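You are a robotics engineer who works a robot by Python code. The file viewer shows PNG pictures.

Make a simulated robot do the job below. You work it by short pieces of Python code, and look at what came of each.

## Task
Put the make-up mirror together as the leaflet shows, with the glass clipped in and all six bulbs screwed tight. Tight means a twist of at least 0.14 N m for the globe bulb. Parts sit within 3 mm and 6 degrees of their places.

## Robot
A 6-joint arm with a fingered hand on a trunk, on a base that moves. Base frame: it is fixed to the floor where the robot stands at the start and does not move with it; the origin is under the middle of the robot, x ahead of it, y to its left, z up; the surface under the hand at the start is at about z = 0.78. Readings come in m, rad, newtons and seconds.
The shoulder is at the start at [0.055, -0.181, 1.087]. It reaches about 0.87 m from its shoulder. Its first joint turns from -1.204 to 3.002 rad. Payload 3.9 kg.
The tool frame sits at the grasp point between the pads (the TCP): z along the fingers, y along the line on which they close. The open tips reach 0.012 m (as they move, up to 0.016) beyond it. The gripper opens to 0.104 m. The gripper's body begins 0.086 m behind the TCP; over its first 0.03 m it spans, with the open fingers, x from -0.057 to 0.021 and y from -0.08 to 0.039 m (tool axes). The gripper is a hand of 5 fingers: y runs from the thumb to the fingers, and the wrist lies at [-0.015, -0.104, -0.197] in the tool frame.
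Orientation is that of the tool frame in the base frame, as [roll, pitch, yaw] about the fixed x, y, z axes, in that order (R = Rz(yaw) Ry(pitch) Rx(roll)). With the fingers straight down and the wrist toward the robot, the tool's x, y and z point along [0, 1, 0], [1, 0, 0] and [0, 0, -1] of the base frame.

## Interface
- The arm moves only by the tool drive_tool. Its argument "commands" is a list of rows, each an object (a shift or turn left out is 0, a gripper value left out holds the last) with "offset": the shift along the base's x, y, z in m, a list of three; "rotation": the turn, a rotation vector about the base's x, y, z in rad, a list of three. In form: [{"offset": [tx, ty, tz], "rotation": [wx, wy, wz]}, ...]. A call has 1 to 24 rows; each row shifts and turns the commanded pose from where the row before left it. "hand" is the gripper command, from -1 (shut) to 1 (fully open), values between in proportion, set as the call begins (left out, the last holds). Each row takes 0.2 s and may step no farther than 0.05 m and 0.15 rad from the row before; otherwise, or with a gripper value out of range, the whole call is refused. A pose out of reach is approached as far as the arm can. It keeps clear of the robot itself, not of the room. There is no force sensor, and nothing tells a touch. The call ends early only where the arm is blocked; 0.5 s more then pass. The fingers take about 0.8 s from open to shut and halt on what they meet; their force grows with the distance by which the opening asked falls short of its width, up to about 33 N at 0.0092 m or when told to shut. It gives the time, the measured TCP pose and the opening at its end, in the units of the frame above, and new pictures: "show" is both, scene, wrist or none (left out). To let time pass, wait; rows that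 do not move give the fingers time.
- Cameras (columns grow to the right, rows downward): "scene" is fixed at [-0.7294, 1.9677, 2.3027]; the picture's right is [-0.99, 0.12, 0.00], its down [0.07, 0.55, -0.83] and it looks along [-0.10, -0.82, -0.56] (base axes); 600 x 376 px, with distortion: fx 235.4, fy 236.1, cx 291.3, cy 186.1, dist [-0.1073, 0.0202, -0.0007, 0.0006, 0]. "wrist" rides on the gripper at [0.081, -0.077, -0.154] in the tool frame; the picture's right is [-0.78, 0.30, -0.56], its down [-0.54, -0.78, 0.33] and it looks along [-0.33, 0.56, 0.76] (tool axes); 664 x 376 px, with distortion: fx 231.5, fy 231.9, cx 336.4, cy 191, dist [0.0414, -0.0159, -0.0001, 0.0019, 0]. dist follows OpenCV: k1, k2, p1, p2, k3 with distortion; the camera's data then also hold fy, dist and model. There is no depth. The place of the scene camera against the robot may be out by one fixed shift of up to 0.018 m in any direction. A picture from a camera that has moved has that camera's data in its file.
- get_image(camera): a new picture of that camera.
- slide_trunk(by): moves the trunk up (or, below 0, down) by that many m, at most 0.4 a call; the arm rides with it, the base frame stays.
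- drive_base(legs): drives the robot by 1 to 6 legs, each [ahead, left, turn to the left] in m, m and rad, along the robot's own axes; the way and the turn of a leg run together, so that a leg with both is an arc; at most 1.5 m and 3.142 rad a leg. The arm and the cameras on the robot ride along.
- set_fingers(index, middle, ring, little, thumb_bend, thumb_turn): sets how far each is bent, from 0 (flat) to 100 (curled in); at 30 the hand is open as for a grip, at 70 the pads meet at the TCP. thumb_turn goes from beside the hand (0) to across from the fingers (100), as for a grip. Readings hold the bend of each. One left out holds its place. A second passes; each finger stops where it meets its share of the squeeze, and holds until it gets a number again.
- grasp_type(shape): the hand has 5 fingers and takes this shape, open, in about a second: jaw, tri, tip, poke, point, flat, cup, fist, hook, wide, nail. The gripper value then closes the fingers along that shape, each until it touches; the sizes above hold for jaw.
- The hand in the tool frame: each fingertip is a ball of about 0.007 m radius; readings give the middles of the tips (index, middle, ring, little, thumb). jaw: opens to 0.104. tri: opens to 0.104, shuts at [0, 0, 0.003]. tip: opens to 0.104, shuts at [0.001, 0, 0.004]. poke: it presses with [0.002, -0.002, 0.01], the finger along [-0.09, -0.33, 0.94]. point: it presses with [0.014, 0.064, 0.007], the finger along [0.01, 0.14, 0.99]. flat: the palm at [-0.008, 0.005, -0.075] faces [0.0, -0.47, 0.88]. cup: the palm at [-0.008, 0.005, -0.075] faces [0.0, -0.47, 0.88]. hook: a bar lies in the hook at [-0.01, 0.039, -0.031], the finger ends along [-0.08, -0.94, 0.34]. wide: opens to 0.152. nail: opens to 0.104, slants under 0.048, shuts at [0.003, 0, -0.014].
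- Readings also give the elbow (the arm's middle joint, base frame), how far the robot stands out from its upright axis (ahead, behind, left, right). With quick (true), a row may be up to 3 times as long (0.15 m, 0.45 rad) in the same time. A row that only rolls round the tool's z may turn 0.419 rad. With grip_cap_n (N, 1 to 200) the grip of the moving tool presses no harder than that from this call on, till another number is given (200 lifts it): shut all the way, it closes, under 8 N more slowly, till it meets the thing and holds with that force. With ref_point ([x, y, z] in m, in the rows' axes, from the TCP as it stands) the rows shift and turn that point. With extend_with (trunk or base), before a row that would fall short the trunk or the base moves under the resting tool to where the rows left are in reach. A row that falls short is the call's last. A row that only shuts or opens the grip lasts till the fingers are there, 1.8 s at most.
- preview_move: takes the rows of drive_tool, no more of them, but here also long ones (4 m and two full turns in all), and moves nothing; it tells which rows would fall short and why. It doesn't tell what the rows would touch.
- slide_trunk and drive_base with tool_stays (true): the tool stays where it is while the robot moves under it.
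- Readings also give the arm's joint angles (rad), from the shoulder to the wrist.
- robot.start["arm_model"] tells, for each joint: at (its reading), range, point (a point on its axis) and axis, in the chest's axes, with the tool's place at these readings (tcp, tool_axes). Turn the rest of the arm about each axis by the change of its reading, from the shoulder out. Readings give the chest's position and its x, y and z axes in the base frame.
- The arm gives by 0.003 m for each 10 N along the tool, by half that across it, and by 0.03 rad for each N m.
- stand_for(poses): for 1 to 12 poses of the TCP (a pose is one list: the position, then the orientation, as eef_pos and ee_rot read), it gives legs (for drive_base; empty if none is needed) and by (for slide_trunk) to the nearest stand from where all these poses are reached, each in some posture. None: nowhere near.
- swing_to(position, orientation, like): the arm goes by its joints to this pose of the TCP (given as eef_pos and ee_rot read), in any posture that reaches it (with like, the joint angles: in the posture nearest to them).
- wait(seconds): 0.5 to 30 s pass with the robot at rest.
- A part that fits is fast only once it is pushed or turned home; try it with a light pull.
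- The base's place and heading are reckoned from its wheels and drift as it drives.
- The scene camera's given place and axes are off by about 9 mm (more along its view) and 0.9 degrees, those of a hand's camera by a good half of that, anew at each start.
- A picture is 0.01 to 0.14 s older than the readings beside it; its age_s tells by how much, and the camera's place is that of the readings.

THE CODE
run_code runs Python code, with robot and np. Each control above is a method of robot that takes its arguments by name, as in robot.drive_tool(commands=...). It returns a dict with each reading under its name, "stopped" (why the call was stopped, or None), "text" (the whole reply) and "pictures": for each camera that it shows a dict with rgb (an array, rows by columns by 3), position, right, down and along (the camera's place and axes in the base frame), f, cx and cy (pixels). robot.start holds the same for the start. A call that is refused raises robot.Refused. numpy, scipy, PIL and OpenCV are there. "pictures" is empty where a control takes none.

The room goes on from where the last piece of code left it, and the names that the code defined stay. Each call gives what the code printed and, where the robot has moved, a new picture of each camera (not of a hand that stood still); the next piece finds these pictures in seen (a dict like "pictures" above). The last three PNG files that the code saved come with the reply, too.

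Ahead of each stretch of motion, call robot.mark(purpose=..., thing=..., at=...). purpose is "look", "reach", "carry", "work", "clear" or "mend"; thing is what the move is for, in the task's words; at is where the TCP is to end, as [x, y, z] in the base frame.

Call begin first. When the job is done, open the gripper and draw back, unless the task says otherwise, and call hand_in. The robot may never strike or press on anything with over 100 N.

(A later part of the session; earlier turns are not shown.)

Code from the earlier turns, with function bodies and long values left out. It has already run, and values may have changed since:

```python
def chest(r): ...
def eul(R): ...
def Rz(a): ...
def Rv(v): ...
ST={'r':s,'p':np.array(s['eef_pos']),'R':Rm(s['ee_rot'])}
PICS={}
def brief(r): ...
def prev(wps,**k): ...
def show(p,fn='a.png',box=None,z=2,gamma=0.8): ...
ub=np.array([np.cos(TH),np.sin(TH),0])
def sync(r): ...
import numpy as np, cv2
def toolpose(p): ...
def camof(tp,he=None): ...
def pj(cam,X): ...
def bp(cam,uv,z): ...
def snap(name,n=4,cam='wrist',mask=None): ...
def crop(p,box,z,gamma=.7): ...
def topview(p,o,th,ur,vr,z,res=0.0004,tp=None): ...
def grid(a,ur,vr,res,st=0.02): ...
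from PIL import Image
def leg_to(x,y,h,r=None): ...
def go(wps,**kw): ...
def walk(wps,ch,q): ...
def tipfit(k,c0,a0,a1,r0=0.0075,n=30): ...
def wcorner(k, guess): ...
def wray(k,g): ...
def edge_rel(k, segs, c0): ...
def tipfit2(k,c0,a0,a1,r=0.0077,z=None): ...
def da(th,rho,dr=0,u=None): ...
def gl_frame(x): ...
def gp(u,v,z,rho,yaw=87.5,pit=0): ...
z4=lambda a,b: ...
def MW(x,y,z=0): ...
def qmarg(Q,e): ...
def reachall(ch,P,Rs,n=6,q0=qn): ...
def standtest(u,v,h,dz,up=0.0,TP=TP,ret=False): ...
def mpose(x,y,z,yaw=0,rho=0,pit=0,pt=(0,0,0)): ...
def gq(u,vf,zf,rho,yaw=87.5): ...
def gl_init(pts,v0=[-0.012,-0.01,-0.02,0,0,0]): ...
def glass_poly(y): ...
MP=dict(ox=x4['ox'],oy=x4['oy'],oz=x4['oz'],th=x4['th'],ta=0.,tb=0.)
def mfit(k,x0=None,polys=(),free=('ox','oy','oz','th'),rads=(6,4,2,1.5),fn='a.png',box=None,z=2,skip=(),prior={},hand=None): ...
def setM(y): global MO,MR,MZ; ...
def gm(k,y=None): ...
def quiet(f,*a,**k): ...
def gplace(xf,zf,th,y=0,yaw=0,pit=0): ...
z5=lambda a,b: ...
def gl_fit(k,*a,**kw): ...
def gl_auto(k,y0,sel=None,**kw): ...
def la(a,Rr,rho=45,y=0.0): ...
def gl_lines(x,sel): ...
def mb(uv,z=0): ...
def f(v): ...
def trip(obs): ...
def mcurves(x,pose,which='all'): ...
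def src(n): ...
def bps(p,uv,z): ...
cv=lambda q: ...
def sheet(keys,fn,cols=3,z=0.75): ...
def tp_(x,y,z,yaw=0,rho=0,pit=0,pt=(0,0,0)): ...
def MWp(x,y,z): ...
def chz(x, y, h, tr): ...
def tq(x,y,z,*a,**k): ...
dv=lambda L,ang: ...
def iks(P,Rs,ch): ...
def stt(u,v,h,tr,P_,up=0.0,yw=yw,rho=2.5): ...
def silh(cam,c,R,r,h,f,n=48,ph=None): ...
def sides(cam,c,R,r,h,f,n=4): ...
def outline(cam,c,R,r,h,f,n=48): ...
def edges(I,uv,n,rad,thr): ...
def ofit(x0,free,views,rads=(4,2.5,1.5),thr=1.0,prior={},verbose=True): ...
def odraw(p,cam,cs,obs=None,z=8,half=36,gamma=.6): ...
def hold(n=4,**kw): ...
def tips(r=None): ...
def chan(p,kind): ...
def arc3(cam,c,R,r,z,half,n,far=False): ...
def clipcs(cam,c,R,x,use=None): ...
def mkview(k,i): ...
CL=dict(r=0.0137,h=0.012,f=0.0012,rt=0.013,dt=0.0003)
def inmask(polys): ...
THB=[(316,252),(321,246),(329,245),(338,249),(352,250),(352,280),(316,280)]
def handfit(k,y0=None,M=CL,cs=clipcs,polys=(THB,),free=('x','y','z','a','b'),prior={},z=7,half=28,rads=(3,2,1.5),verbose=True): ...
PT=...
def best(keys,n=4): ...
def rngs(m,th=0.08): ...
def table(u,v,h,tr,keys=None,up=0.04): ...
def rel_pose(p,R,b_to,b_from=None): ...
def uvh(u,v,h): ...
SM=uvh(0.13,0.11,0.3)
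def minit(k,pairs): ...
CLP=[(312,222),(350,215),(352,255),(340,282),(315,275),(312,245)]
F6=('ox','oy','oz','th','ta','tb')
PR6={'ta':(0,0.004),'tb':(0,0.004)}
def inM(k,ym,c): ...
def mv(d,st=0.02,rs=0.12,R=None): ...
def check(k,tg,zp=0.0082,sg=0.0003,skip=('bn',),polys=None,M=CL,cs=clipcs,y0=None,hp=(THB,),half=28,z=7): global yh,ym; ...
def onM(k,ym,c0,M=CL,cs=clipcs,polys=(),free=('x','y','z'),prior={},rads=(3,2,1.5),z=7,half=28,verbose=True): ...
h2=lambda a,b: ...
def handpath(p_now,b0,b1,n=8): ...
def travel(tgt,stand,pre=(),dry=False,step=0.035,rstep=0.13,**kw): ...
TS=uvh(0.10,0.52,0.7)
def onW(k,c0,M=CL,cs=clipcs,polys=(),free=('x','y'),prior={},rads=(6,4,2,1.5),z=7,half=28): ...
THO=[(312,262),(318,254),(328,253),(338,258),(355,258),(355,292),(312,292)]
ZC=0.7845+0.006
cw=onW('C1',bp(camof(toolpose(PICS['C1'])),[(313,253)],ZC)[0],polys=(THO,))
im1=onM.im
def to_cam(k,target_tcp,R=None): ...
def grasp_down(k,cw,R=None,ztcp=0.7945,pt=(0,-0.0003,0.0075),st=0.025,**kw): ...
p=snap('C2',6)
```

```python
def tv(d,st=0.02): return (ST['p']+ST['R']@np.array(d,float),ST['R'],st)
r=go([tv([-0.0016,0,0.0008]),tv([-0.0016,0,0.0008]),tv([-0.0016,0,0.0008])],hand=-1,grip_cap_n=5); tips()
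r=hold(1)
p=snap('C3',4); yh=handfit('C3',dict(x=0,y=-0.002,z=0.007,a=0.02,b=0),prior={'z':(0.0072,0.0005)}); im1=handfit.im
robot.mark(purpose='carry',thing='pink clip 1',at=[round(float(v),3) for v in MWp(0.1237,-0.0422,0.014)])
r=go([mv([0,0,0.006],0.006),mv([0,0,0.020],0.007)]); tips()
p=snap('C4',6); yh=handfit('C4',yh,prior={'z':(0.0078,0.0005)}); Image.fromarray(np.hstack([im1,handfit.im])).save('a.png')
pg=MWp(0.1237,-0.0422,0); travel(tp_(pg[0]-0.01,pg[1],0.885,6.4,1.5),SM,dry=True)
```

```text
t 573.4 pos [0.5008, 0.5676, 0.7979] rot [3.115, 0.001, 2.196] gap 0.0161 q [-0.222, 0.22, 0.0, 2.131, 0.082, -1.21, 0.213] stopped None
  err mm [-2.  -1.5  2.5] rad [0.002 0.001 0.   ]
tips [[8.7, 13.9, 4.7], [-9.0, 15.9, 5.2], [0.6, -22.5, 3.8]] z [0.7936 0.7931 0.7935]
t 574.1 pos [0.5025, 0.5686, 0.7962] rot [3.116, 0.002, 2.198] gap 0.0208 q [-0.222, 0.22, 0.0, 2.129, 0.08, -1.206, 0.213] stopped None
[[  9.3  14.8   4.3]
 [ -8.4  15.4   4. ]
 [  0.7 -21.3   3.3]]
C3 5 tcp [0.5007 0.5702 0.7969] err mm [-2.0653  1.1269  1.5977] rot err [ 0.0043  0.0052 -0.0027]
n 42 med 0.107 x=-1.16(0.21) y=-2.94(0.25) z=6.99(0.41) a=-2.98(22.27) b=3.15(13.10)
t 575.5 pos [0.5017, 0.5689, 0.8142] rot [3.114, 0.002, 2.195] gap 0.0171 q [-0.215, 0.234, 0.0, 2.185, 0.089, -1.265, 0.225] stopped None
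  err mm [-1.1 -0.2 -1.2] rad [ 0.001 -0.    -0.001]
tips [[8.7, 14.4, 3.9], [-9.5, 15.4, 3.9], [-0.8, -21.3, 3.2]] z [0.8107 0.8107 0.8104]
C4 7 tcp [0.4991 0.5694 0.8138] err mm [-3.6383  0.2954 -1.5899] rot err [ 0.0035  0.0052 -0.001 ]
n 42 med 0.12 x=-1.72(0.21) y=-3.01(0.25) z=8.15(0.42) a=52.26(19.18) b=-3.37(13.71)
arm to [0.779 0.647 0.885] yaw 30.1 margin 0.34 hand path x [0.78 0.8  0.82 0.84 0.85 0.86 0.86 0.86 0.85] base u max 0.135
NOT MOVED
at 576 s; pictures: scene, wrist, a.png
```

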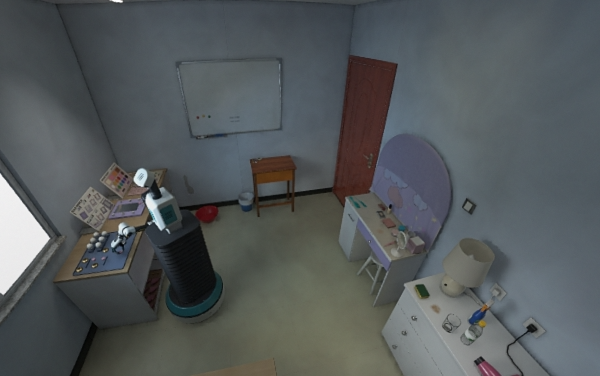

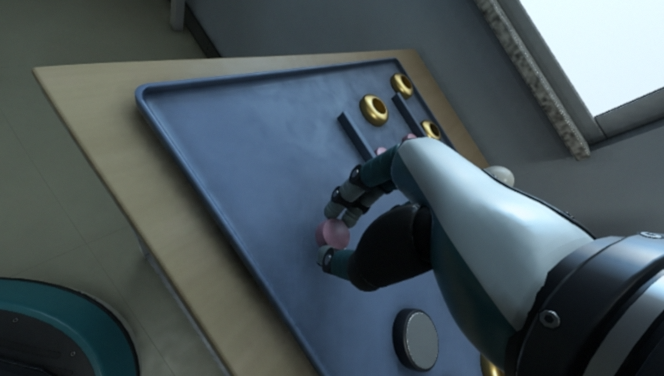

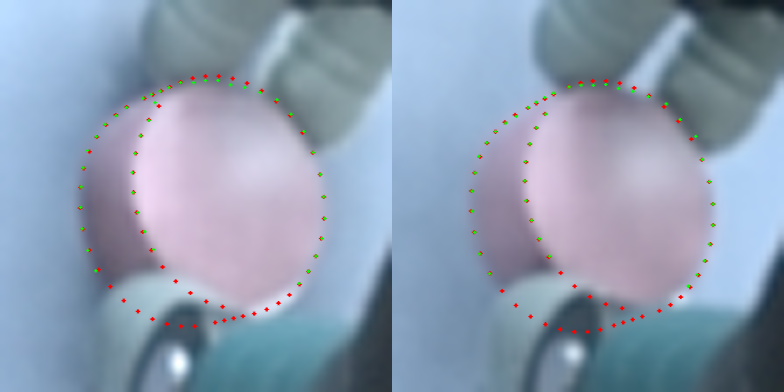

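```python
pg=MWp(-0.01,-0.03,0); r=travel(tp_(pg[0],pg[1],0.895,6.4,1.5),SM,pre=[mv([0.01,0,0.02],0.02)]); tips()
p=snap('C5',6); show(p,'a.png',z=2)
yh=handfit('C5',yh,prior={'z':(0.008,0.0005)}); Image.fromarray(handfit.im).save('c.png')
```

```text
arm to [0.667 0.593 0.895] yaw 30.1 margin 0.31 hand path x [0.67 0.69 0.71 0.72 0.73 0.74 0.74 0.73 0.72] base u max 0.135
t 581.4 pos [0.7297, -0.066, 0.8923] rot [3.115, -0.001, 1.697] gap 0.017 q [0.302, 0.436, 0.0, 1.801, 0.288, -1.398, 0.264] stopped None
[0.1187, 0.1315, 0.312] 
tips [[8.7, 14.4, 3.9], [-9.5, 15.4, 3.9], [-0.8, -21.3, 3.2]] z [0.8888 0.8888 0.8885]
C5 7 tcp [ 0.7325 -0.0632  0.8923] err mm [2.7847 2.7873 0.0028] rot err [ 0.0018  0.0007 -0.0006]
n 37 med 0.159 x=-1.59(0.29) y=-3.27(0.35) z=8.97(0.55) a=-28.30(32.97) b=-90.07(18.49)
at 581 s; pictures: scene, wrist, a.png, c.png
```

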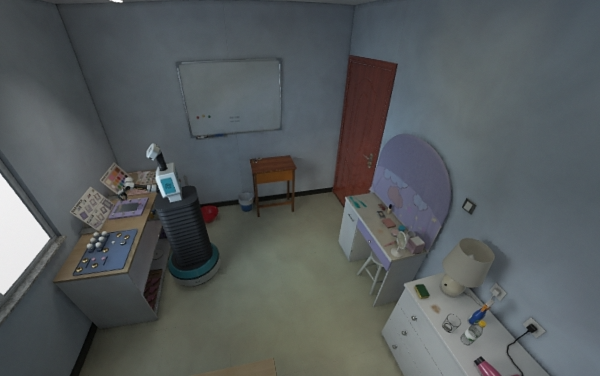

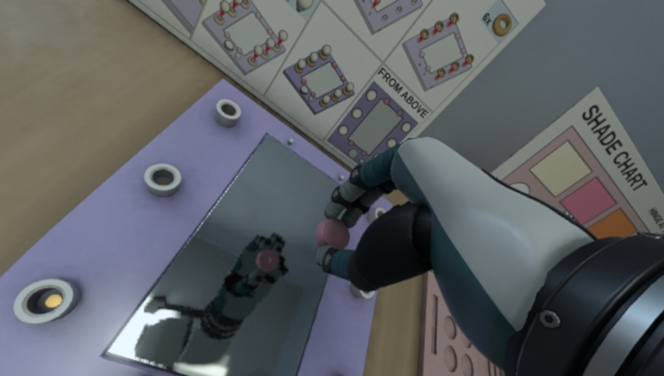

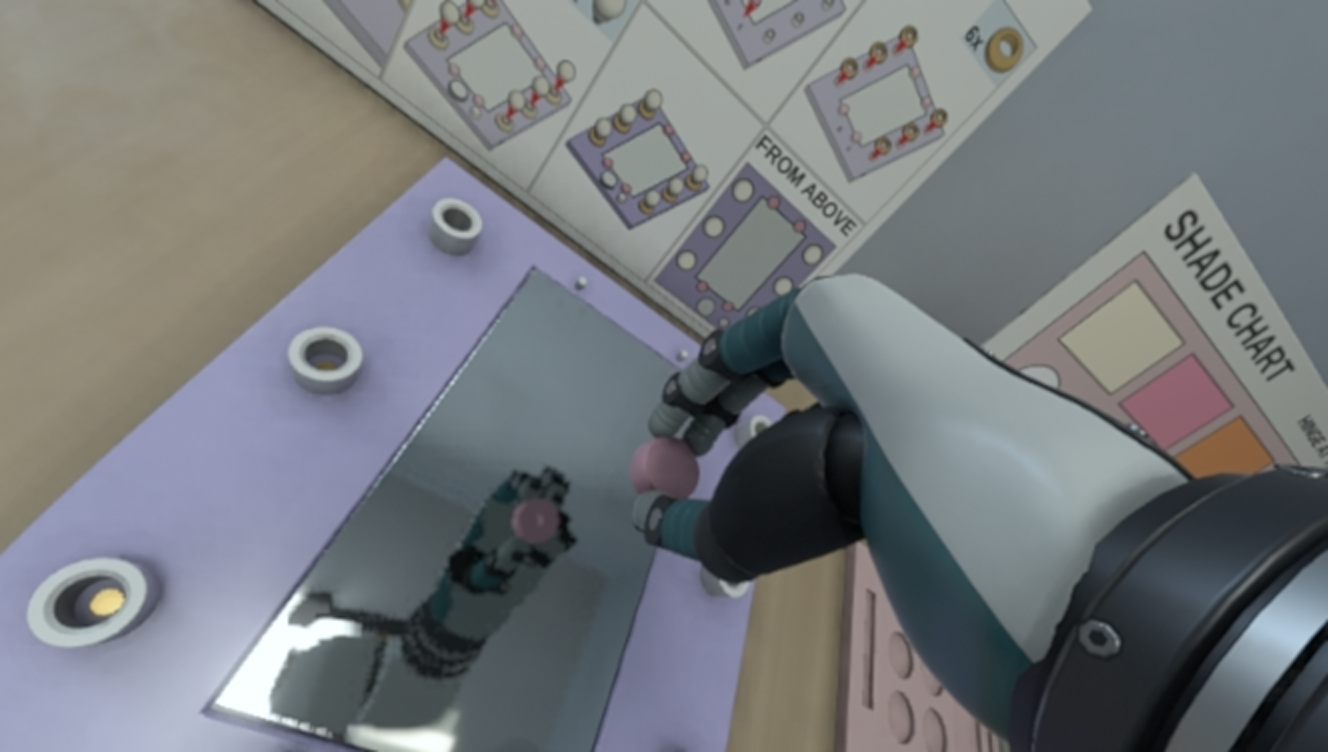

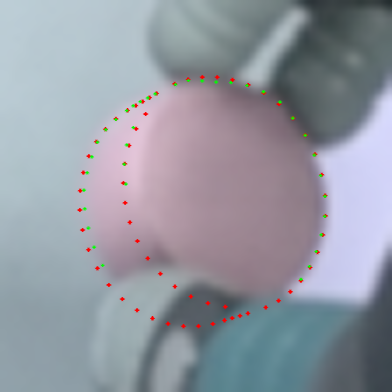

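```python
def clipsil(cam,c,R,x,use=None):
    X,T,N=outline(cam,c,R,x['r'],x['h'],x['f'],48); return [(X,N,'pink',use)]
def autoM(k,polys=None,skip=('bn',),fn=None,x0=None):
    y=quiet(mfit,k,x0 or MP,polys=polys or [CLP],skip=skip,rads=(10,7,4,2),fn=None)
    return mfit(k,y,polys=polys or [CLP],skip=skip,free=F6,prior=PR6,rads=(3,2,1.5),fn=fn)
y0=minit('C5',[((-0.0985,0.1145,0.0179),(44,301)),((0.0985,0.1145,0.0179),(228,108)),((0,0.1145,0.0179),(162,176))]); print(y0)
ym=autoM('C5',x0=y0,fn='a.png'); setM(dict(ym,ta=0,tb=0))
TP_={'a':(0.04,0.03),'b':(0,0.03)}
yh=handfit('C5',dict(x=-0.0015,y=-0.003,z=0.008,a=0.04,b=0),cs=clipsil,prior={'z':(0.008,0.0003),**TP_})
tg=np.array([0.12366,-0.04223,0.006]); cur,Rr=inM('C5',ym,[yh['x'],yh['y'],yh['z']]); d=tg+[0,0,0.011]-cur; print(d*1000)
W=[mv(d+[-0.006,0,0.02],0.03),mv(d+[0,0,0.007],0.014),mv(d,0.007)]; prev(W)
```

```text
{'ox': np.float64(0.7270899935463891), 'oy': np.float64(-0.04557750100426512), 'oz': np.float64(0.801720019116451), 'th': np.float64(0.13524169323036292), 'ta': 0, 'tb': 0}
n 221 med|r| 0.073 rms 0.176
  ox=726.22(0.08) oy=-46.24(0.07) oz=802.64(0.13) th=128.79(0.62) ta=-1.50(1.15) tb=-1.40(1.43)
n 39 med 0.147 x=-1.63(0.15) y=-3.29(0.19) z=8.31(0.31) a=48.14(19.40) b=30.58(18.02)
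[122.6065 -22.8669 -64.2349]
8 every row is in reach
fingertips at the last pose, as now bent (base frame): [[0.867, -0.061, 0.826], [0.871, -0.079, 0.826], [0.85, -0.098, 0.892], [0.851, -0.11, 0.898], [0.834, -0.075, 0.825]]
at 581 s; pictures: scene, wrist, a.png
```

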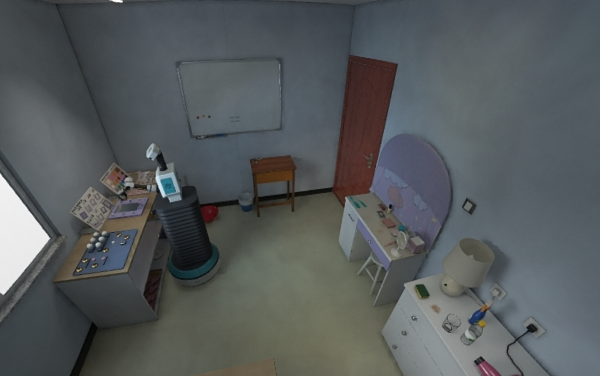

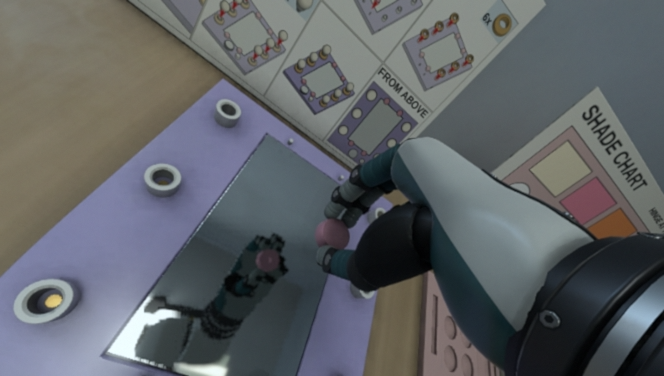

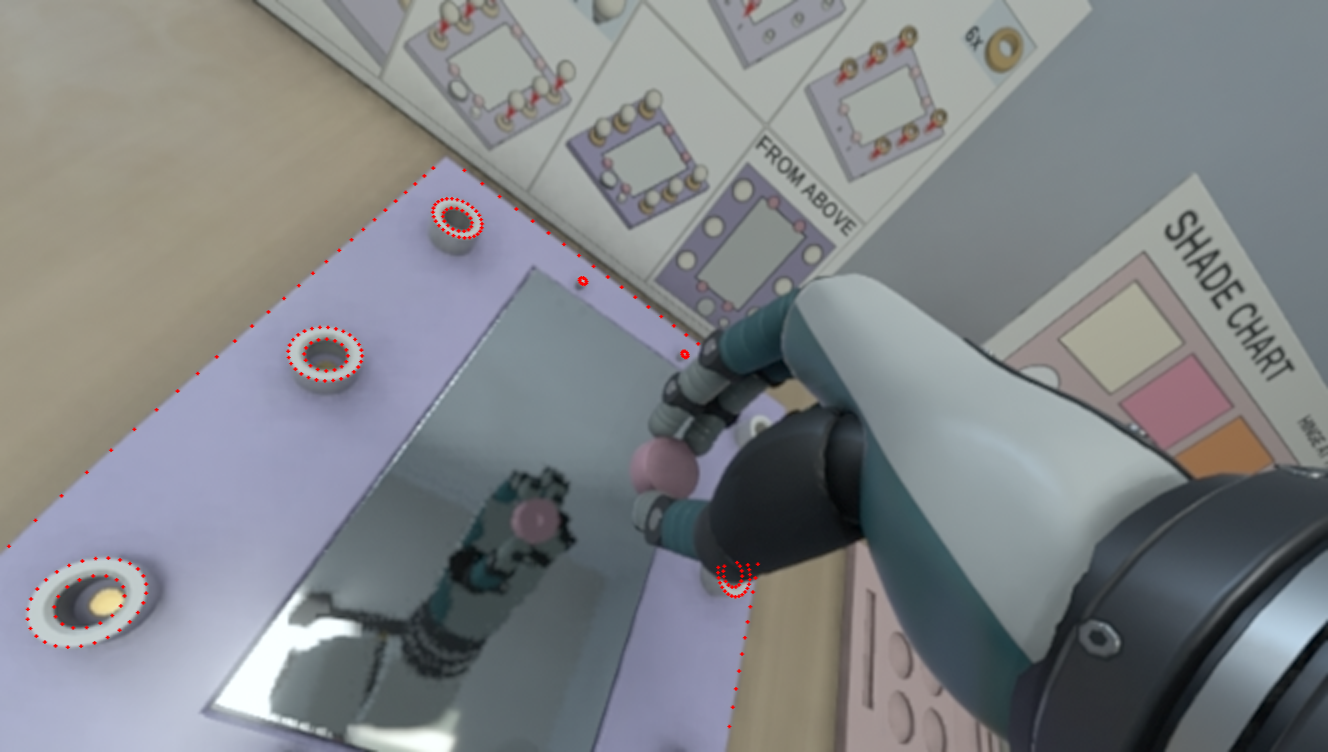

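```python
CLP=[(312,222),(350,215),(352,255),(400,270),(385,284),(365,294),(340,282),(315,275),(312,245)]
def check(k,tg,zp=0.0082,sg=0.0003,skip=('bn',),polys=None,M=CL,cs=clipsil,y0=None,hp=(THB,),half=28,z=7,tp=None,fn=None):
    global ym,yh
    p=snap(k,8); ym=mfit(k,MP,polys=polys or [CLP],skip=skip,free=F6,prior=PR6,fn=fn)
    yh=handfit(k,y0 or yh,M=M,cs=cs,polys=hp,prior={'z':(zp,sg),**(tp or TP_)},half=half,z=z)
    cur,Rr=inM(k,ym,[yh['x'],yh['y'],yh['z']]); up=Rr@Rv([yh['a'],yh['b'],0])@[0,0,-1]
    print('part - target mm',((cur-tg)*1000).round(2),'tilt deg',np.degrees(up[:2]).round(1),'tcp z over frame',(inM(k,ym,[0,0,0])[0][2]*1000).round(1)); return cur-tg
r=go(W); e_=check('C6',tg,skip=('bn','p1-1'),fn='a.png'); Image.fromarray(handfit.im).save('c.png')
```

```text
t 584.0 pos [0.8559, -0.0707, 0.8293] rot [3.115, 0.001, 1.697] gap 0.0169 q [0.712, 0.326, 0.0, 0.986, 0.246, -1.014, 0.007] stopped None
  err mm [1.7 2.2 1.2] rad [-0.002 -0.     0.   ]
C6 9 tcp [ 0.8553 -0.0692  0.8287] err mm [1.0425 3.7049 0.6097] rot err [ 0.0006  0.0008 -0.002 ]
n 126 med|r| 0.116 rms 0.22
  ox=723.21(0.08) oy=-45.78(0.19) oz=801.95(0.28) th=126.22(0.88) ta=-3.68(1.60) tb=0.70(2.36)
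n 39 med 0.168 x=-1.67(0.14) y=-3.11(0.18) z=8.41(0.29) a=62.36(20.96) b=9.70(19.20)
part - target mm [ 1.48  0.63 12.23] tilt deg [ 2.  -0.9] tcp z over frame 26.7
at 584 s; pictures: scene, wrist, a.png, c.png
```

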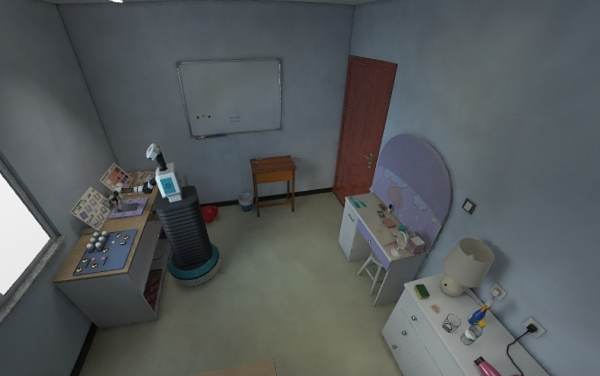

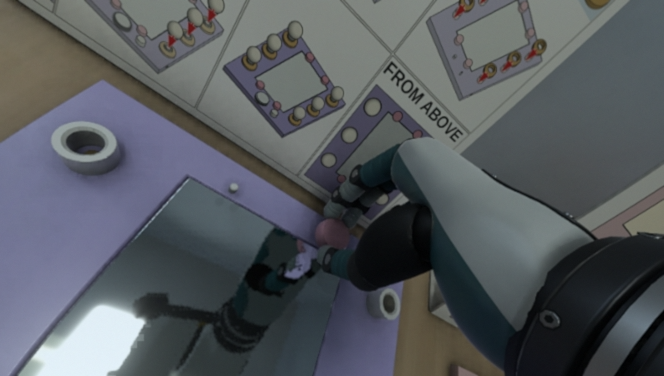

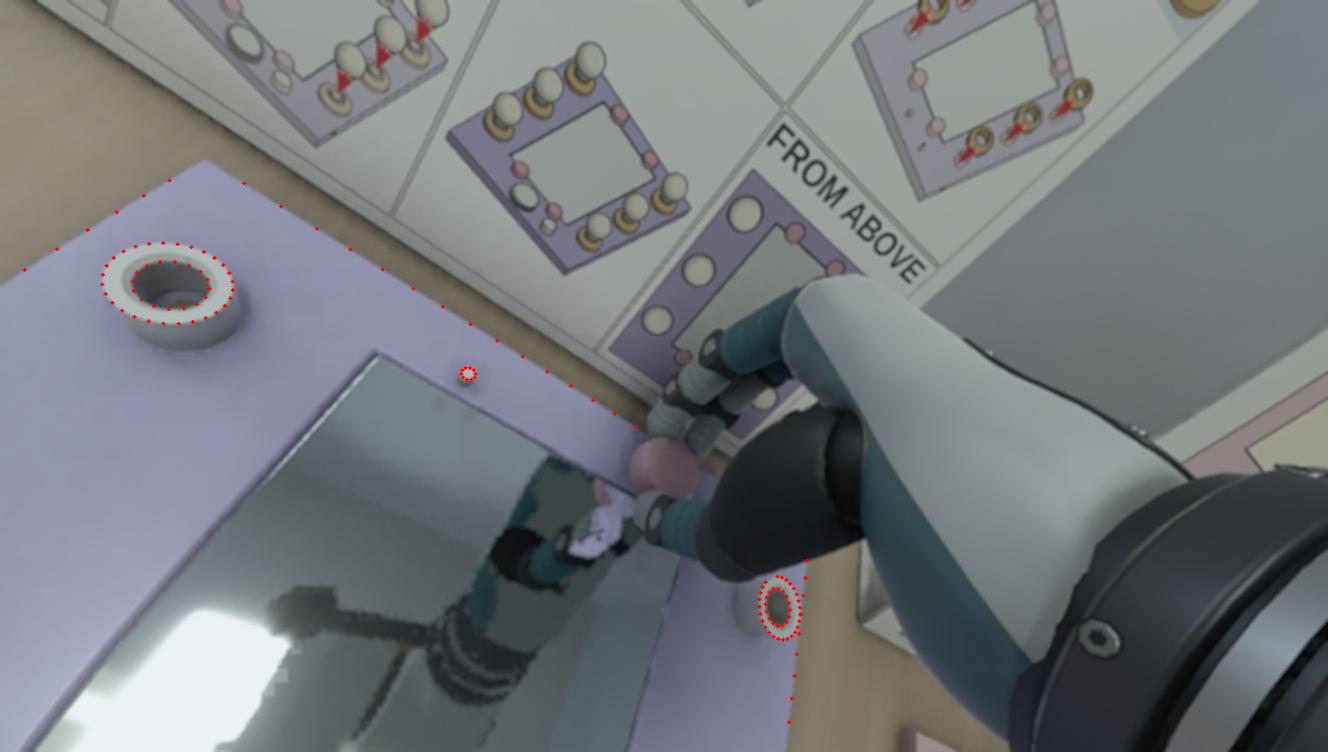

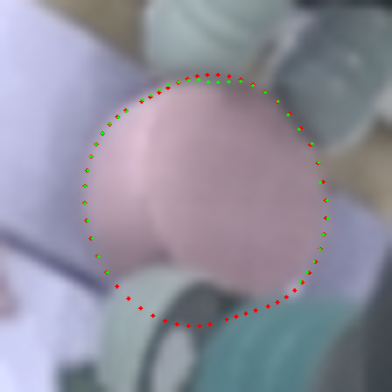

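```python
r=go([mv([-e_[0],-e_[1],-0.003],0.004),mv([-e_[0],-e_[1],-e_[2]+0.003],0.0022)])
e_=check('C7',tg,sg=0.0006,skip=('bn','p1-1')); Image.fromarray(np.hstack([crop(PICS[k],(280,180,390,290),6,.6) for k in('C6','C7')])).save('a.png')
```

```text
t 585.3 pos [0.8534, -0.0718, 0.8195] rot [3.115, -0.001, 1.697] gap 0.0201 q [0.7, 0.326, 0.0, 0.974, 0.25, -0.991, 0.005] stopped None
  err mm [0.6 1.9 0.7] rad [0. 0. 0.]
C7 9 tcp [ 0.853  -0.0709  0.8192] err mm [0.1469 2.7952 0.3236] rot err [ 0.0032  0.0013 -0.0022]
n 127 med|r| 0.103 rms 0.214
  ox=723.42(0.09) oy=-46.15(0.20) oz=801.95(0.26) th=125.79(0.94) ta=-2.46(1.46) tb=0.83(2.30)
n 39 med 0.14 x=-1.63(0.24) y=-2.40(0.28) z=8.47(0.49) a=58.62(20.79) b=101.93(20.53)
part - target mm [-0.42 -0.24  2.71] tilt deg [ 1.8 -6.2] tcp z over frame 17.3
at 585 s; pictures: scene, wrist, a.png
```

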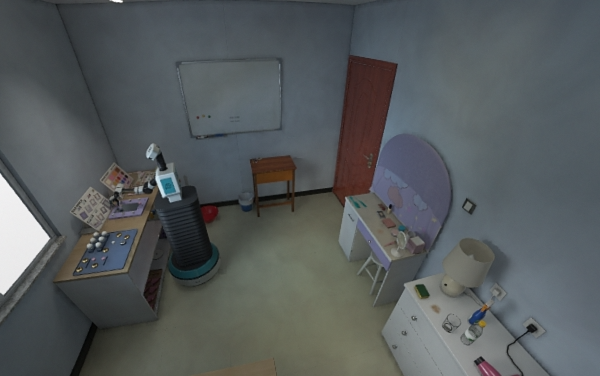

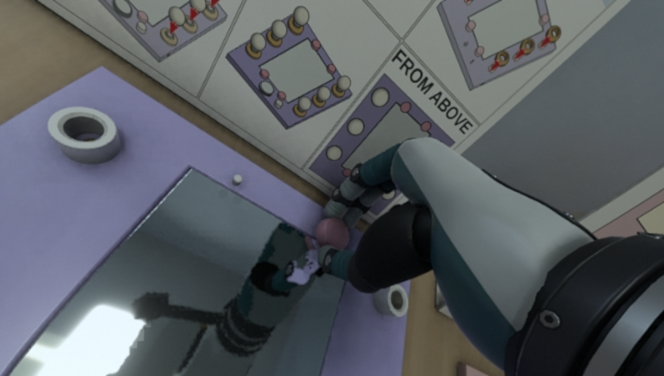

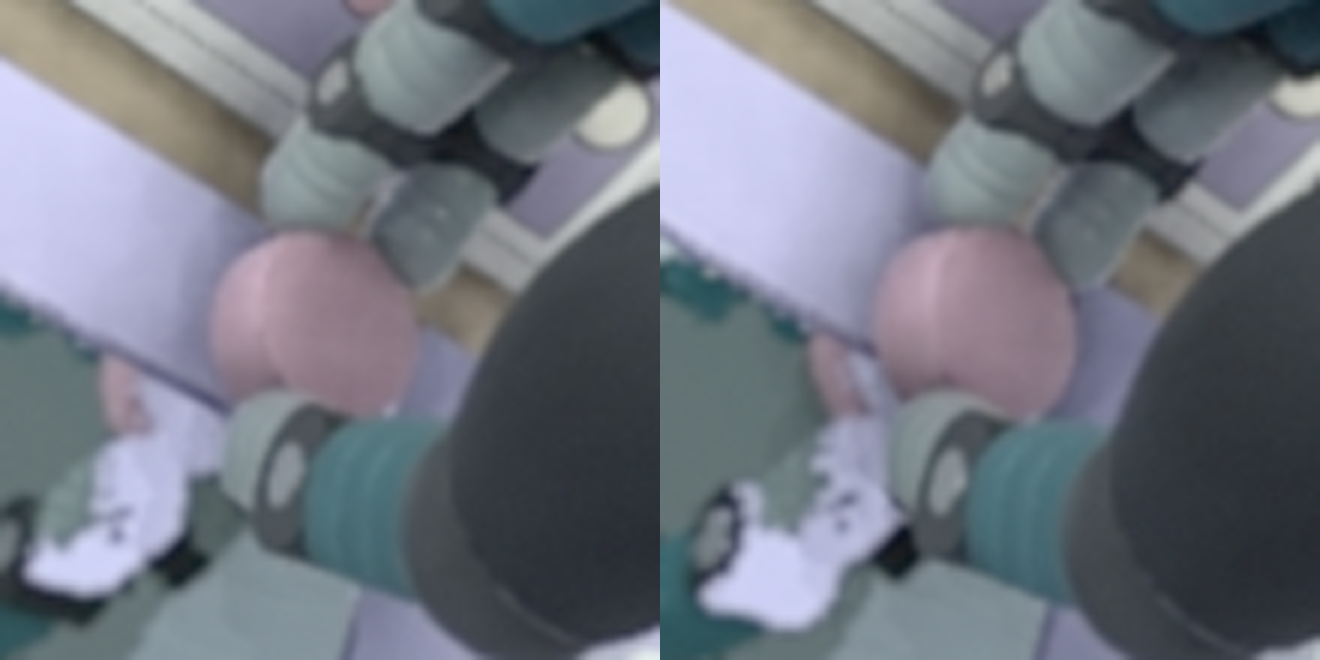

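```python
def seat_and_look(k,tg,down,h_open=-0.25,skip=('bn',),up=0.017,M=CL,cs=clipsil,hp=(THO,),cy=None):
    global ym
    r=go([mv([0,0,-down],0.002)],quiet=True)
    cy=-yh['y'] if cy is None else cy; back=ST['R']@[yh['x'],yh['y'],0]; back[2]=0
    r=go([(ST['p'],ST['R']),(ST['p']+[0,0,0.001],ST['R']),(ST['p']+0.3*back+[0,0,0.007],ST['R'],0.008),(ST['p']+back+[0,0,up],ST['R'],0.012)],hand=h_open,grip_cap_n=30)
    p=snap(k,8); ym=mfit(k,MP,polys=[[(300,200),(360,195),(400,270),(385,295),(350,302),(300,290)]],skip=skip,free=F6,prior=PR6,fn=None)
    onM(k,ym,tg,M,cs,hp,free=('x','y','z','a','b'),prior={'z':(0,0.002),'a':(0,0.1),'b':(0,0.1)}); y=onM(k,ym,tg,M,cs,hp,free=('z',)); t=inM(k,ym,[0,0,0])[0]-tg; print('tcp - target',(t*1000).round(1)); return t
t_=seat_and_look('C8',tg,0.0035,skip=('bn','p1-1')); Image.fromarray(np.hstack([onM.im,cv2.resize(crop(PICS['C8'],(270,180,382,292),4,.6),(392,392))])).save('a.png')
```

```text
t 588.2 pos [0.8522, -0.0763, 0.8346] rot [3.116, 0.001, 1.698] gap 0.0392 q [0.695, 0.339, 0.0, 1.026, 0.255, -1.038, 0.012] stopped None
  err mm [ 1.5 -0.6  2.3] rad [-0.002  0.001  0.001]
C8 9 tcp [ 0.8522 -0.073   0.8337] err mm [1.5748 2.6707 1.3922] rot err [ 0.0015  0.0018 -0.0031]
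n 101 med|r| 0.098 rms 0.208
  ox=723.91(0.10) oy=-45.53(0.21) oz=802.09(0.29) th=125.20(1.00) ta=-3.36(1.68) tb=1.57(2.52)
n 51 med 0.102 x=-0.19(0.25) y=-0.29(0.22) z=-1.01(0.49) a=-25.99(27.93) b=16.33(33.38)
n 52 med 0.306 z=-0.61(0.15)
tcp - target [ 0.2 -1.1 25.7]
at 588 s; pictures: scene, wrist, a.png
```

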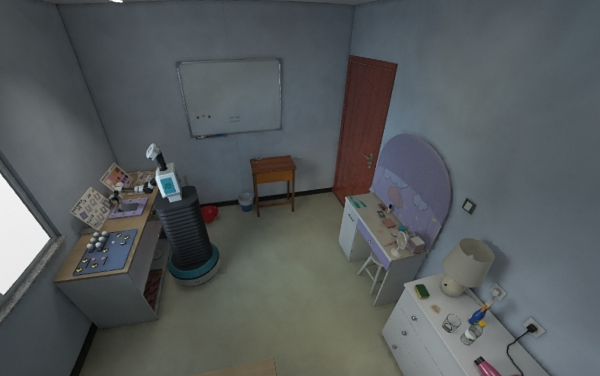

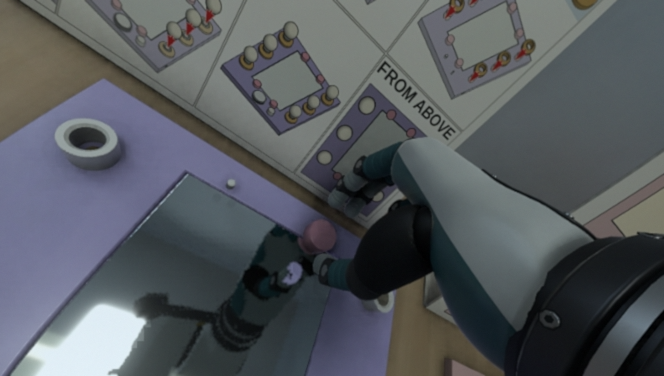

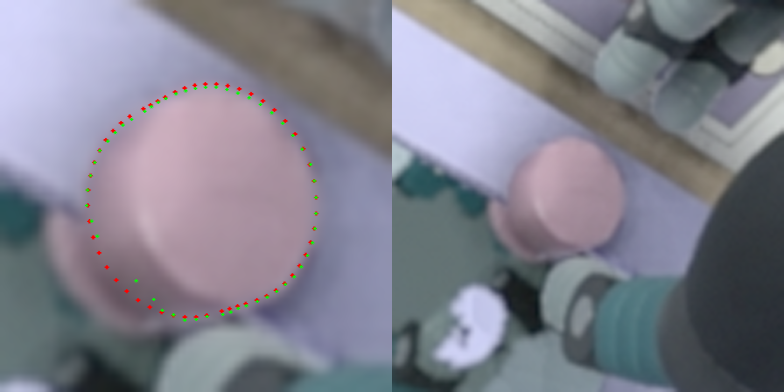

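```python
def press_home(t_,zc=0.0183,over=0.0075,what='pink clip'):
    robot.mark(purpose='work',thing=what+' (push it home)',at=[round(float(v),3) for v in ST['p']-[0,0,t_[2]-zc]])
    dx,dy=-t_[0],-t_[1]; dz=zc-t_[2]; z0=ST['r']['eef_pos'][2]-ST['p'][2]
    r=go([mv([dx/2,dy/2,0]),mv([dx,dy,-0.001]),mv([dx,dy,max(dz+0.004,-0.004)]),mv([dx,dy,dz-over],0.0035)],hand=-1,grip_cap_n=30,quiet=True)
    print('press: give mm',round((r['eef_pos'][2]-ST['p'][2]-z0)*1000,1),r['stopped']); return r
def pull_test(k,tg,zc=0.0183,over=0.0075,zg=0.0075,h_open=-0.25,cap=5,lift=0.006,skip=('bn',),M=CL,cs=clipsil,hp=(THB,),half=28):
    global ym
    r=go([mv([0,0,over+0.004],0.006)],quiet=True)
    r=go([mv([0,0,0.001]),mv([0,0,0.0012]),mv([0,0,zg-zc-0.004],0.006)],hand=h_open,quiet=True)
    r=robot.drive_tool(commands=[{'offset':[0,0,0]}]*2,hand=-1,grip_cap_n=cap); ST['r']=r; tips(); pa=snap(k+'a',4)
    r=go([mv([0,0,lift],0.003)],quiet=True); tips()
    p=snap(k,8); ym=mfit(k,MP,polys=[CLP],skip=skip,free=F6,prior=PR6,fn=None); y=onM(k,ym,tg,M,cs,hp,free=('z',),rads=(5,3,2),half=half); print('tcp - target',((inM(k,ym,[0,0,0])[0]-tg)*1000).round(1))
    Image.fromarray(np.hstack([cv2.resize(crop(pa,(275,180,387,292),4,.6),(392,392)),cv2.resize(crop(p,(275,180,387,292),4,.6),(392,392)),cv2.resize(onM.im,(392,392))])).save('a.png')
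r=press_home(t_); pull_test('C9',tg,skip=('bn','p1-1'))
```

```text
press: give mm 6.6 None
tips [[8.8, 16.0, 3.8], [-9.6, 18.5, 3.7], [1.0, -18.8, 2.4]] z [0.8141 0.8143 0.8146]
C9a 5 tcp [ 0.8516 -0.0704  0.8158] err mm [1.2892 4.1632 1.6789] rot err [ 0.003   0.0024 -0.0033]
tips [[9.1, 13.9, 3.2], [-9.0, 17.0, 2.7], [0.4, -17.1, 3.4]] z [0.8184 0.819  0.8173]
C9 9 tcp [ 0.8524 -0.0707  0.8212] err mm [2.0095 3.8579 1.1268] rot err [ 0.0003 -0.0016 -0.0033]
n 124 med|r| 0.107 rms 0.207
  ox=725.20(0.09) oy=-46.55(0.20) oz=802.07(0.26) th=125.00(0.93) ta=-4.14(1.56) tb=0.02(2.27)
n 41 med 0.222 z=-0.77(0.13)
tcp - target [-0.5  2.3 13. ]
at 597 s; pictures: scene, wrist, a.png
```

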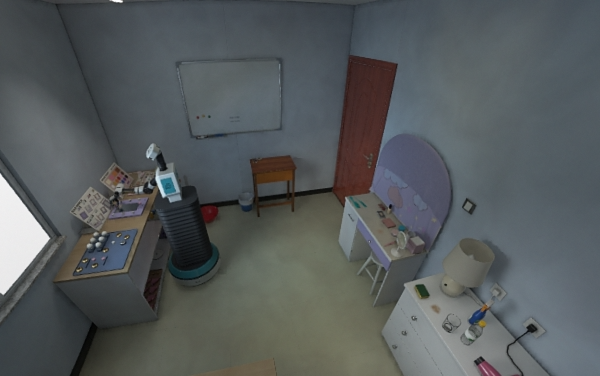

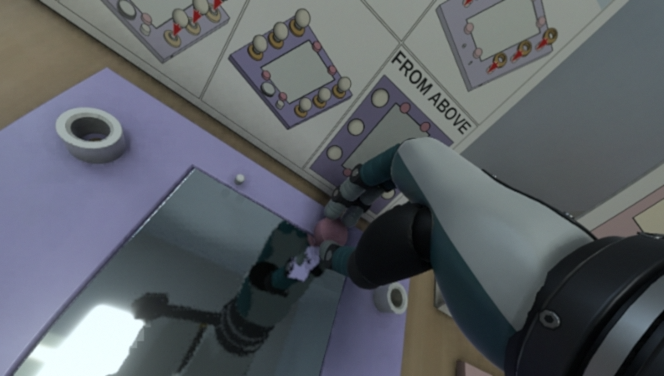

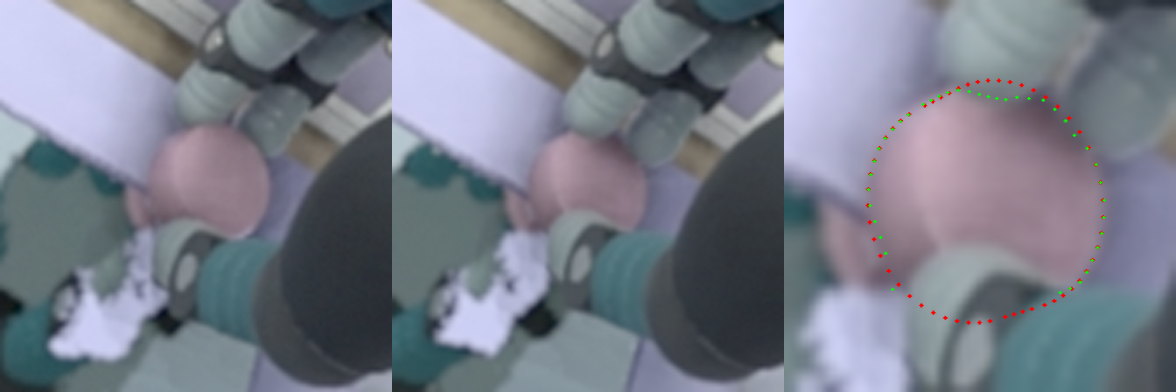

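```python
robot.mark(purpose='reach',thing='pink clip 3',at=[0.715,0.615,0.797])
r=travel(tp_(0.695,0.608,0.895,45,1.5),TS,pre=[mv([0,0,0.002],0.002),mv([-0.005,0,0.03],0.015)],hand=-0.19)
p=snap('D1',6); show(p,'a.png',z=2)
ur=(0.58,0.86); vr=(0.48,0.76)
Image.fromarray(grid(topview(p,(0,0),0,ur,vr,0.7955,res=0.0004),ur,vr,0.0004,0.02)).save('b.png')
```

```text
arm to [ 0.751 -0.04   0.895] yaw 22.8 margin 0.33 hand path x [0.75 0.76 0.76 0.76 0.75 0.75 0.73 0.72 0.69] base u max 0.139
t 601.9 pos [0.7028, 0.5889, 0.8977] rot [3.117, 0.001, 2.348] gap 0.0428 q [0.401, 0.431, 0.0, 1.705, 0.471, -1.389, -0.024] stopped None
[0.0557, 0.5144, 0.684] 
D1 7 tcp [0.7004 0.5903 0.8964] err mm [-2.3584  1.426  -1.2989] rot err [ 0.0023  0.0034 -0.0023]
at 602 s; pictures: scene, wrist, a.png, b.png
```

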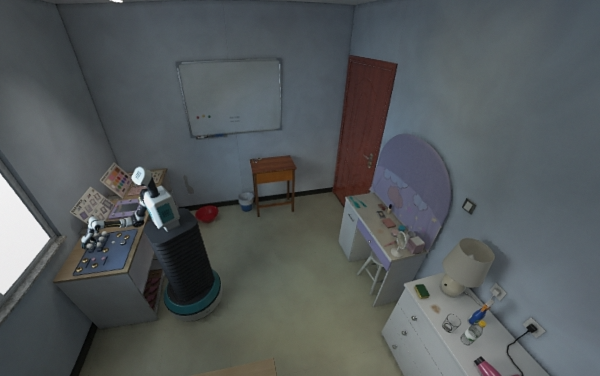

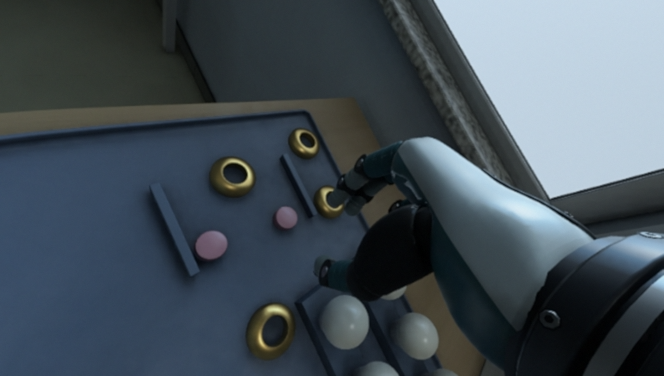

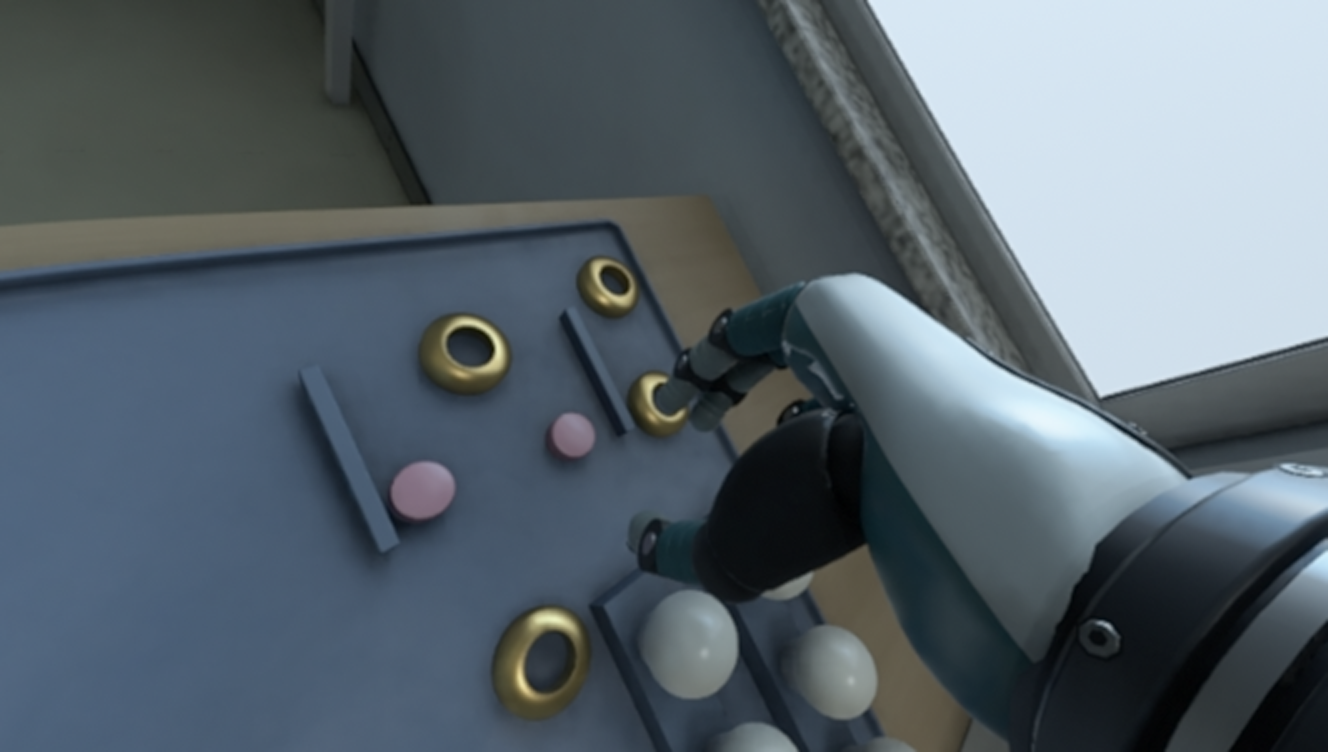

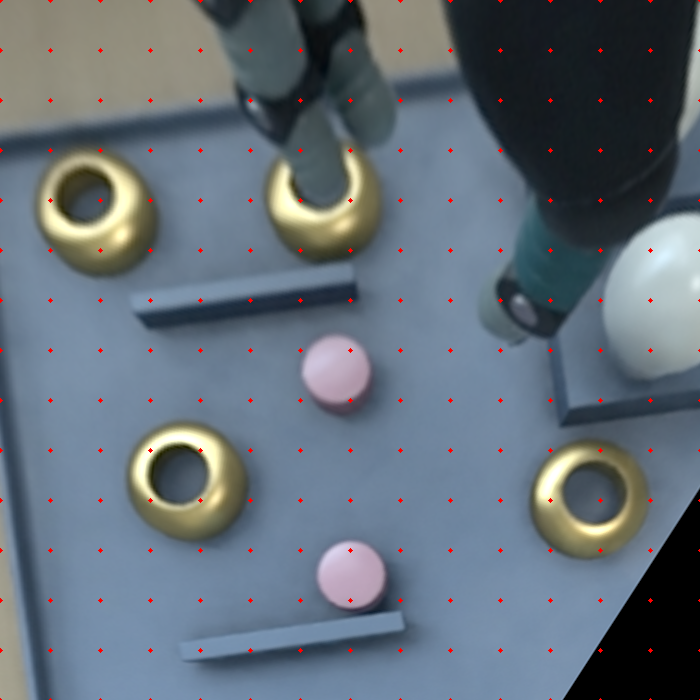

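```python
cw=onW('D1',[0.712,0.6255,ZC],cs=clipsil); im1=onM.im; cw2=onW('D1',[0.630,0.6195,ZC],cs=clipsil)
Rg=tp_(0,0,0,65,1.5)[1]
r=grasp_down('D1',cw,R=Rg,ztcp=0.794); tips()
p=snap('D2',6); yh=handfit('D2',dict(x=0,y=0,z=0.007,a=0.02,b=0),cs=clipsil,polys=(THO,),prior={'z':(0.0068,0.0004),**TP_}); Image.fromarray(np.hstack([im1,handfit.im,cv2.resize(crop(p,(275,170,387,282),4,.6),(392,392))])).save('a.png')
```

```text
n 56 med 0.116 x=0.26(0.10) y=0.20(0.07)
n 56 med 0.188 x=0.39(0.08) y=0.26(0.07)
t 603.9 pos [0.7165, 0.6258, 0.7961] rot [3.112, 0.002, 2.706] gap 0.0429 q [0.517, 0.347, 0.0, 1.264, 0.672, -1.189, -0.592] stopped None
  err mm [1.8 1.4 0.8] rad [ 0.002 -0.003  0.001]
tips [[9.8, 28.8, 4.4], [-7.8, 27.1, 2.8], [-0.6, -28.7, 2.7]] z [0.7925 0.7941 0.7926]
D2 7 tcp [0.7143 0.6273 0.7949] err mm [-0.3193  2.9039 -0.4394] rot err [ 0.0029 -0.001   0.0013]
n 56 med 0.102 x=-0.65(0.15) y=-2.17(0.14) z=6.41(0.29) a=2.00(19.84) b=-38.79(18.49)
at 604 s; pictures: scene, wrist, a.png
```

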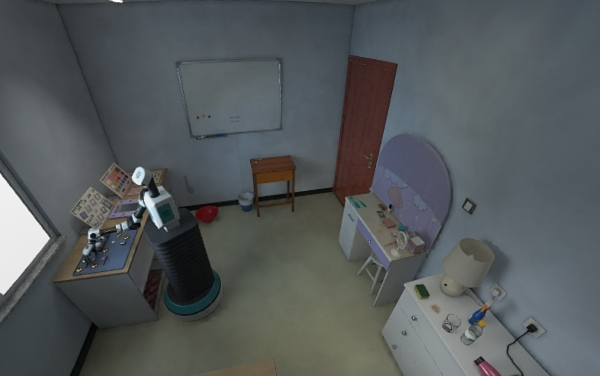

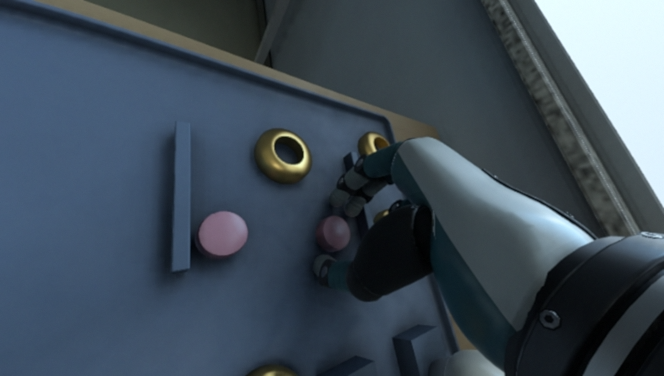

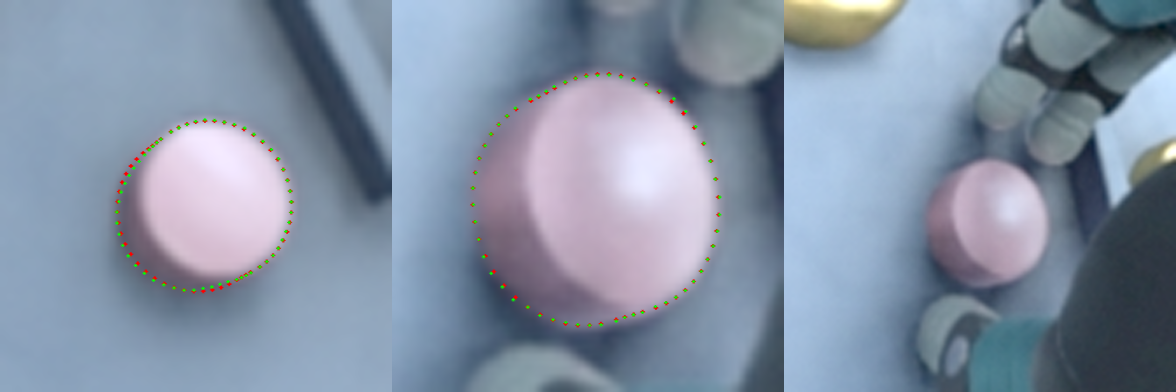

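```python
def pinch_lift(k,adj,what,at,cap=5,lift=0.02,M=CL,cs=clipsil,hp=(THB,),zp=0.0078,half=28,y0=None):
    global yh
    r=go([tv(adj)]*3,hand=-1,grip_cap_n=cap,quiet=True); tips()
    robot.mark(purpose='carry',thing=what,at=[round(float(v),3) for v in at])
    r=go([mv([0,0,0.006],0.006),mv([0,0,lift],0.007)]); tips()
    p=snap(k,6); yh=handfit(k,y0 or dict(x=-0.001,y=-0.003,z=zp,a=0.03,b=0),M=M,cs=cs,polys=hp,prior={'z':(zp,0.0005),**TP_},half=half)
    Image.fromarray(np.hstack([cv2.resize(handfit.im,(392,392)),cv2.resize(crop(p,(275,170,387,282),4,.6),(392,392))])).save('a.png')
pinch_lift('D3',[-0.0003,0,0.0012],'pink clip 3',MWp(0.1237,0.0422,0.014))
```

```text
tips [[9.3, 13.2, 3.9], [-9.3, 12.6, 5.5], [1.6, -24.3, 3.8]] z [0.7928 0.7913 0.7922]
t 606.1 pos [0.7156, 0.6242, 0.813] rot [3.117, 0.001, 2.706] gap 0.0177 q [0.511, 0.361, 0.0, 1.321, 0.67, -1.234, -0.555] stopped None
  err mm [ 0.7 -0.1 -1.1] rad [-0.002 -0.     0.001]
tips [[9.3, 13.2, 3.9], [-9.1, 13.1, 4.2], [0.2, -22.7, 3.9]] z [0.8094 0.8091 0.8085]
D3 7 tcp [0.7147 0.6246 0.8113] err mm [-0.2897  0.2958 -2.8085] rot err [ 0.      0.0061 -0.0012]
n 40 med 0.126 x=1.51(0.19) y=-4.99(0.22) z=7.47(0.43) a=-27.26(25.10) b=-6.94(22.04)
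at 606 s; pictures: scene, wrist, a.png
```

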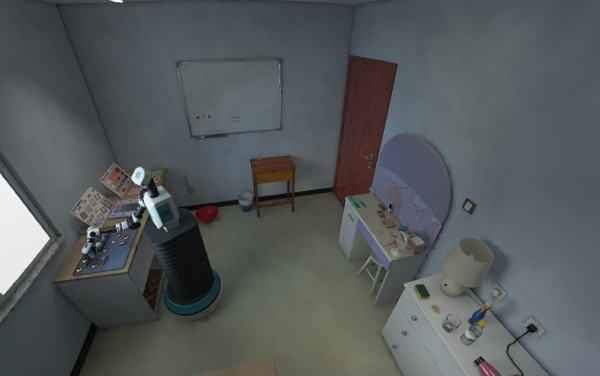

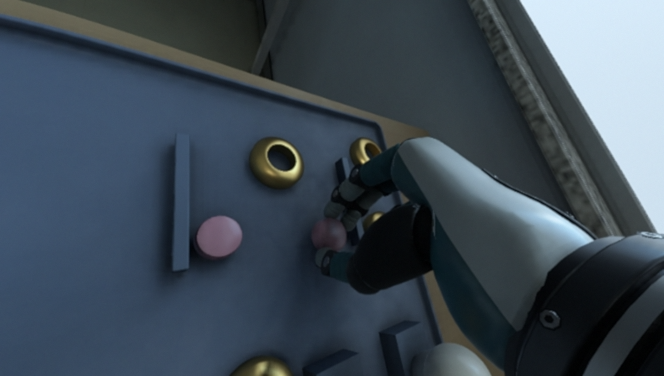

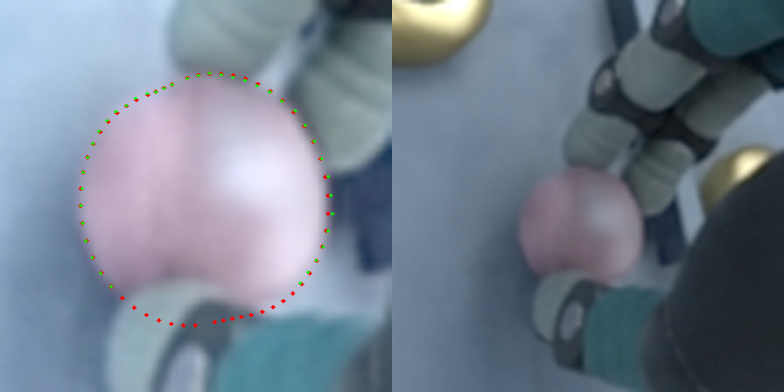

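```python
p=snap('D3b',12)
def zc(k,box=(305,208,357,260),z=12):
    a=PICS[k]['rgb'][box[1]:box[3],box[0]:box[2]]; lo,hi=np.percentile(a,[2,99.8]); a=np.clip((a-lo)/(hi-lo),0,1)*255
    return cv2.resize(a.astype(np.uint8),None,fx=z,fy=z,interpolation=cv2.INTER_CUBIC)
Image.fromarray(np.hstack([zc('D2'),zc('D3b')])).save('a.png')
for b0 in (-0.5,0,0.5):
    handfit('D3b',dict(x=0.001,y=-0.005,z=0.0078,a=0.0,b=b0),cs=clipsil,prior={'z':(0.0078,0.001)})
```

```text
D3b 13 tcp [0.7147 0.6246 0.8113] err mm [-0.2897  0.2958 -2.8085] rot err [ 0.      0.0061 -0.0012]
code433:14: RuntimeWarning: invalid value encountered in sqrt
  c=np.array(c,float); ax=R[:,2]; v=cam[0]-c; vh=v-(v@ax)*ax; L=np.linalg.norm(vh); a=vh/L; b=np.cross(ax,a); cs=r/L; sn=np.sqrt(1-cs*cs)
n 43 med 0.192 x=3.63(0.32) y=-7.82(0.34) z=2.81(0.66) a=-211.89(49.35) b=-486.54(25.23)
n 40 med 0.074 x=1.43(0.22) y=-4.85(0.27) z=7.65(0.53) a=-106.52(40.03) b=-38.79(37.63)
n 41 med 0.081 x=1.35(0.20) y=-4.76(0.23) z=7.86(0.45) a=-169.05(44.21) b=-40.35(51.92)
at 606 s; pictures: a.png
```

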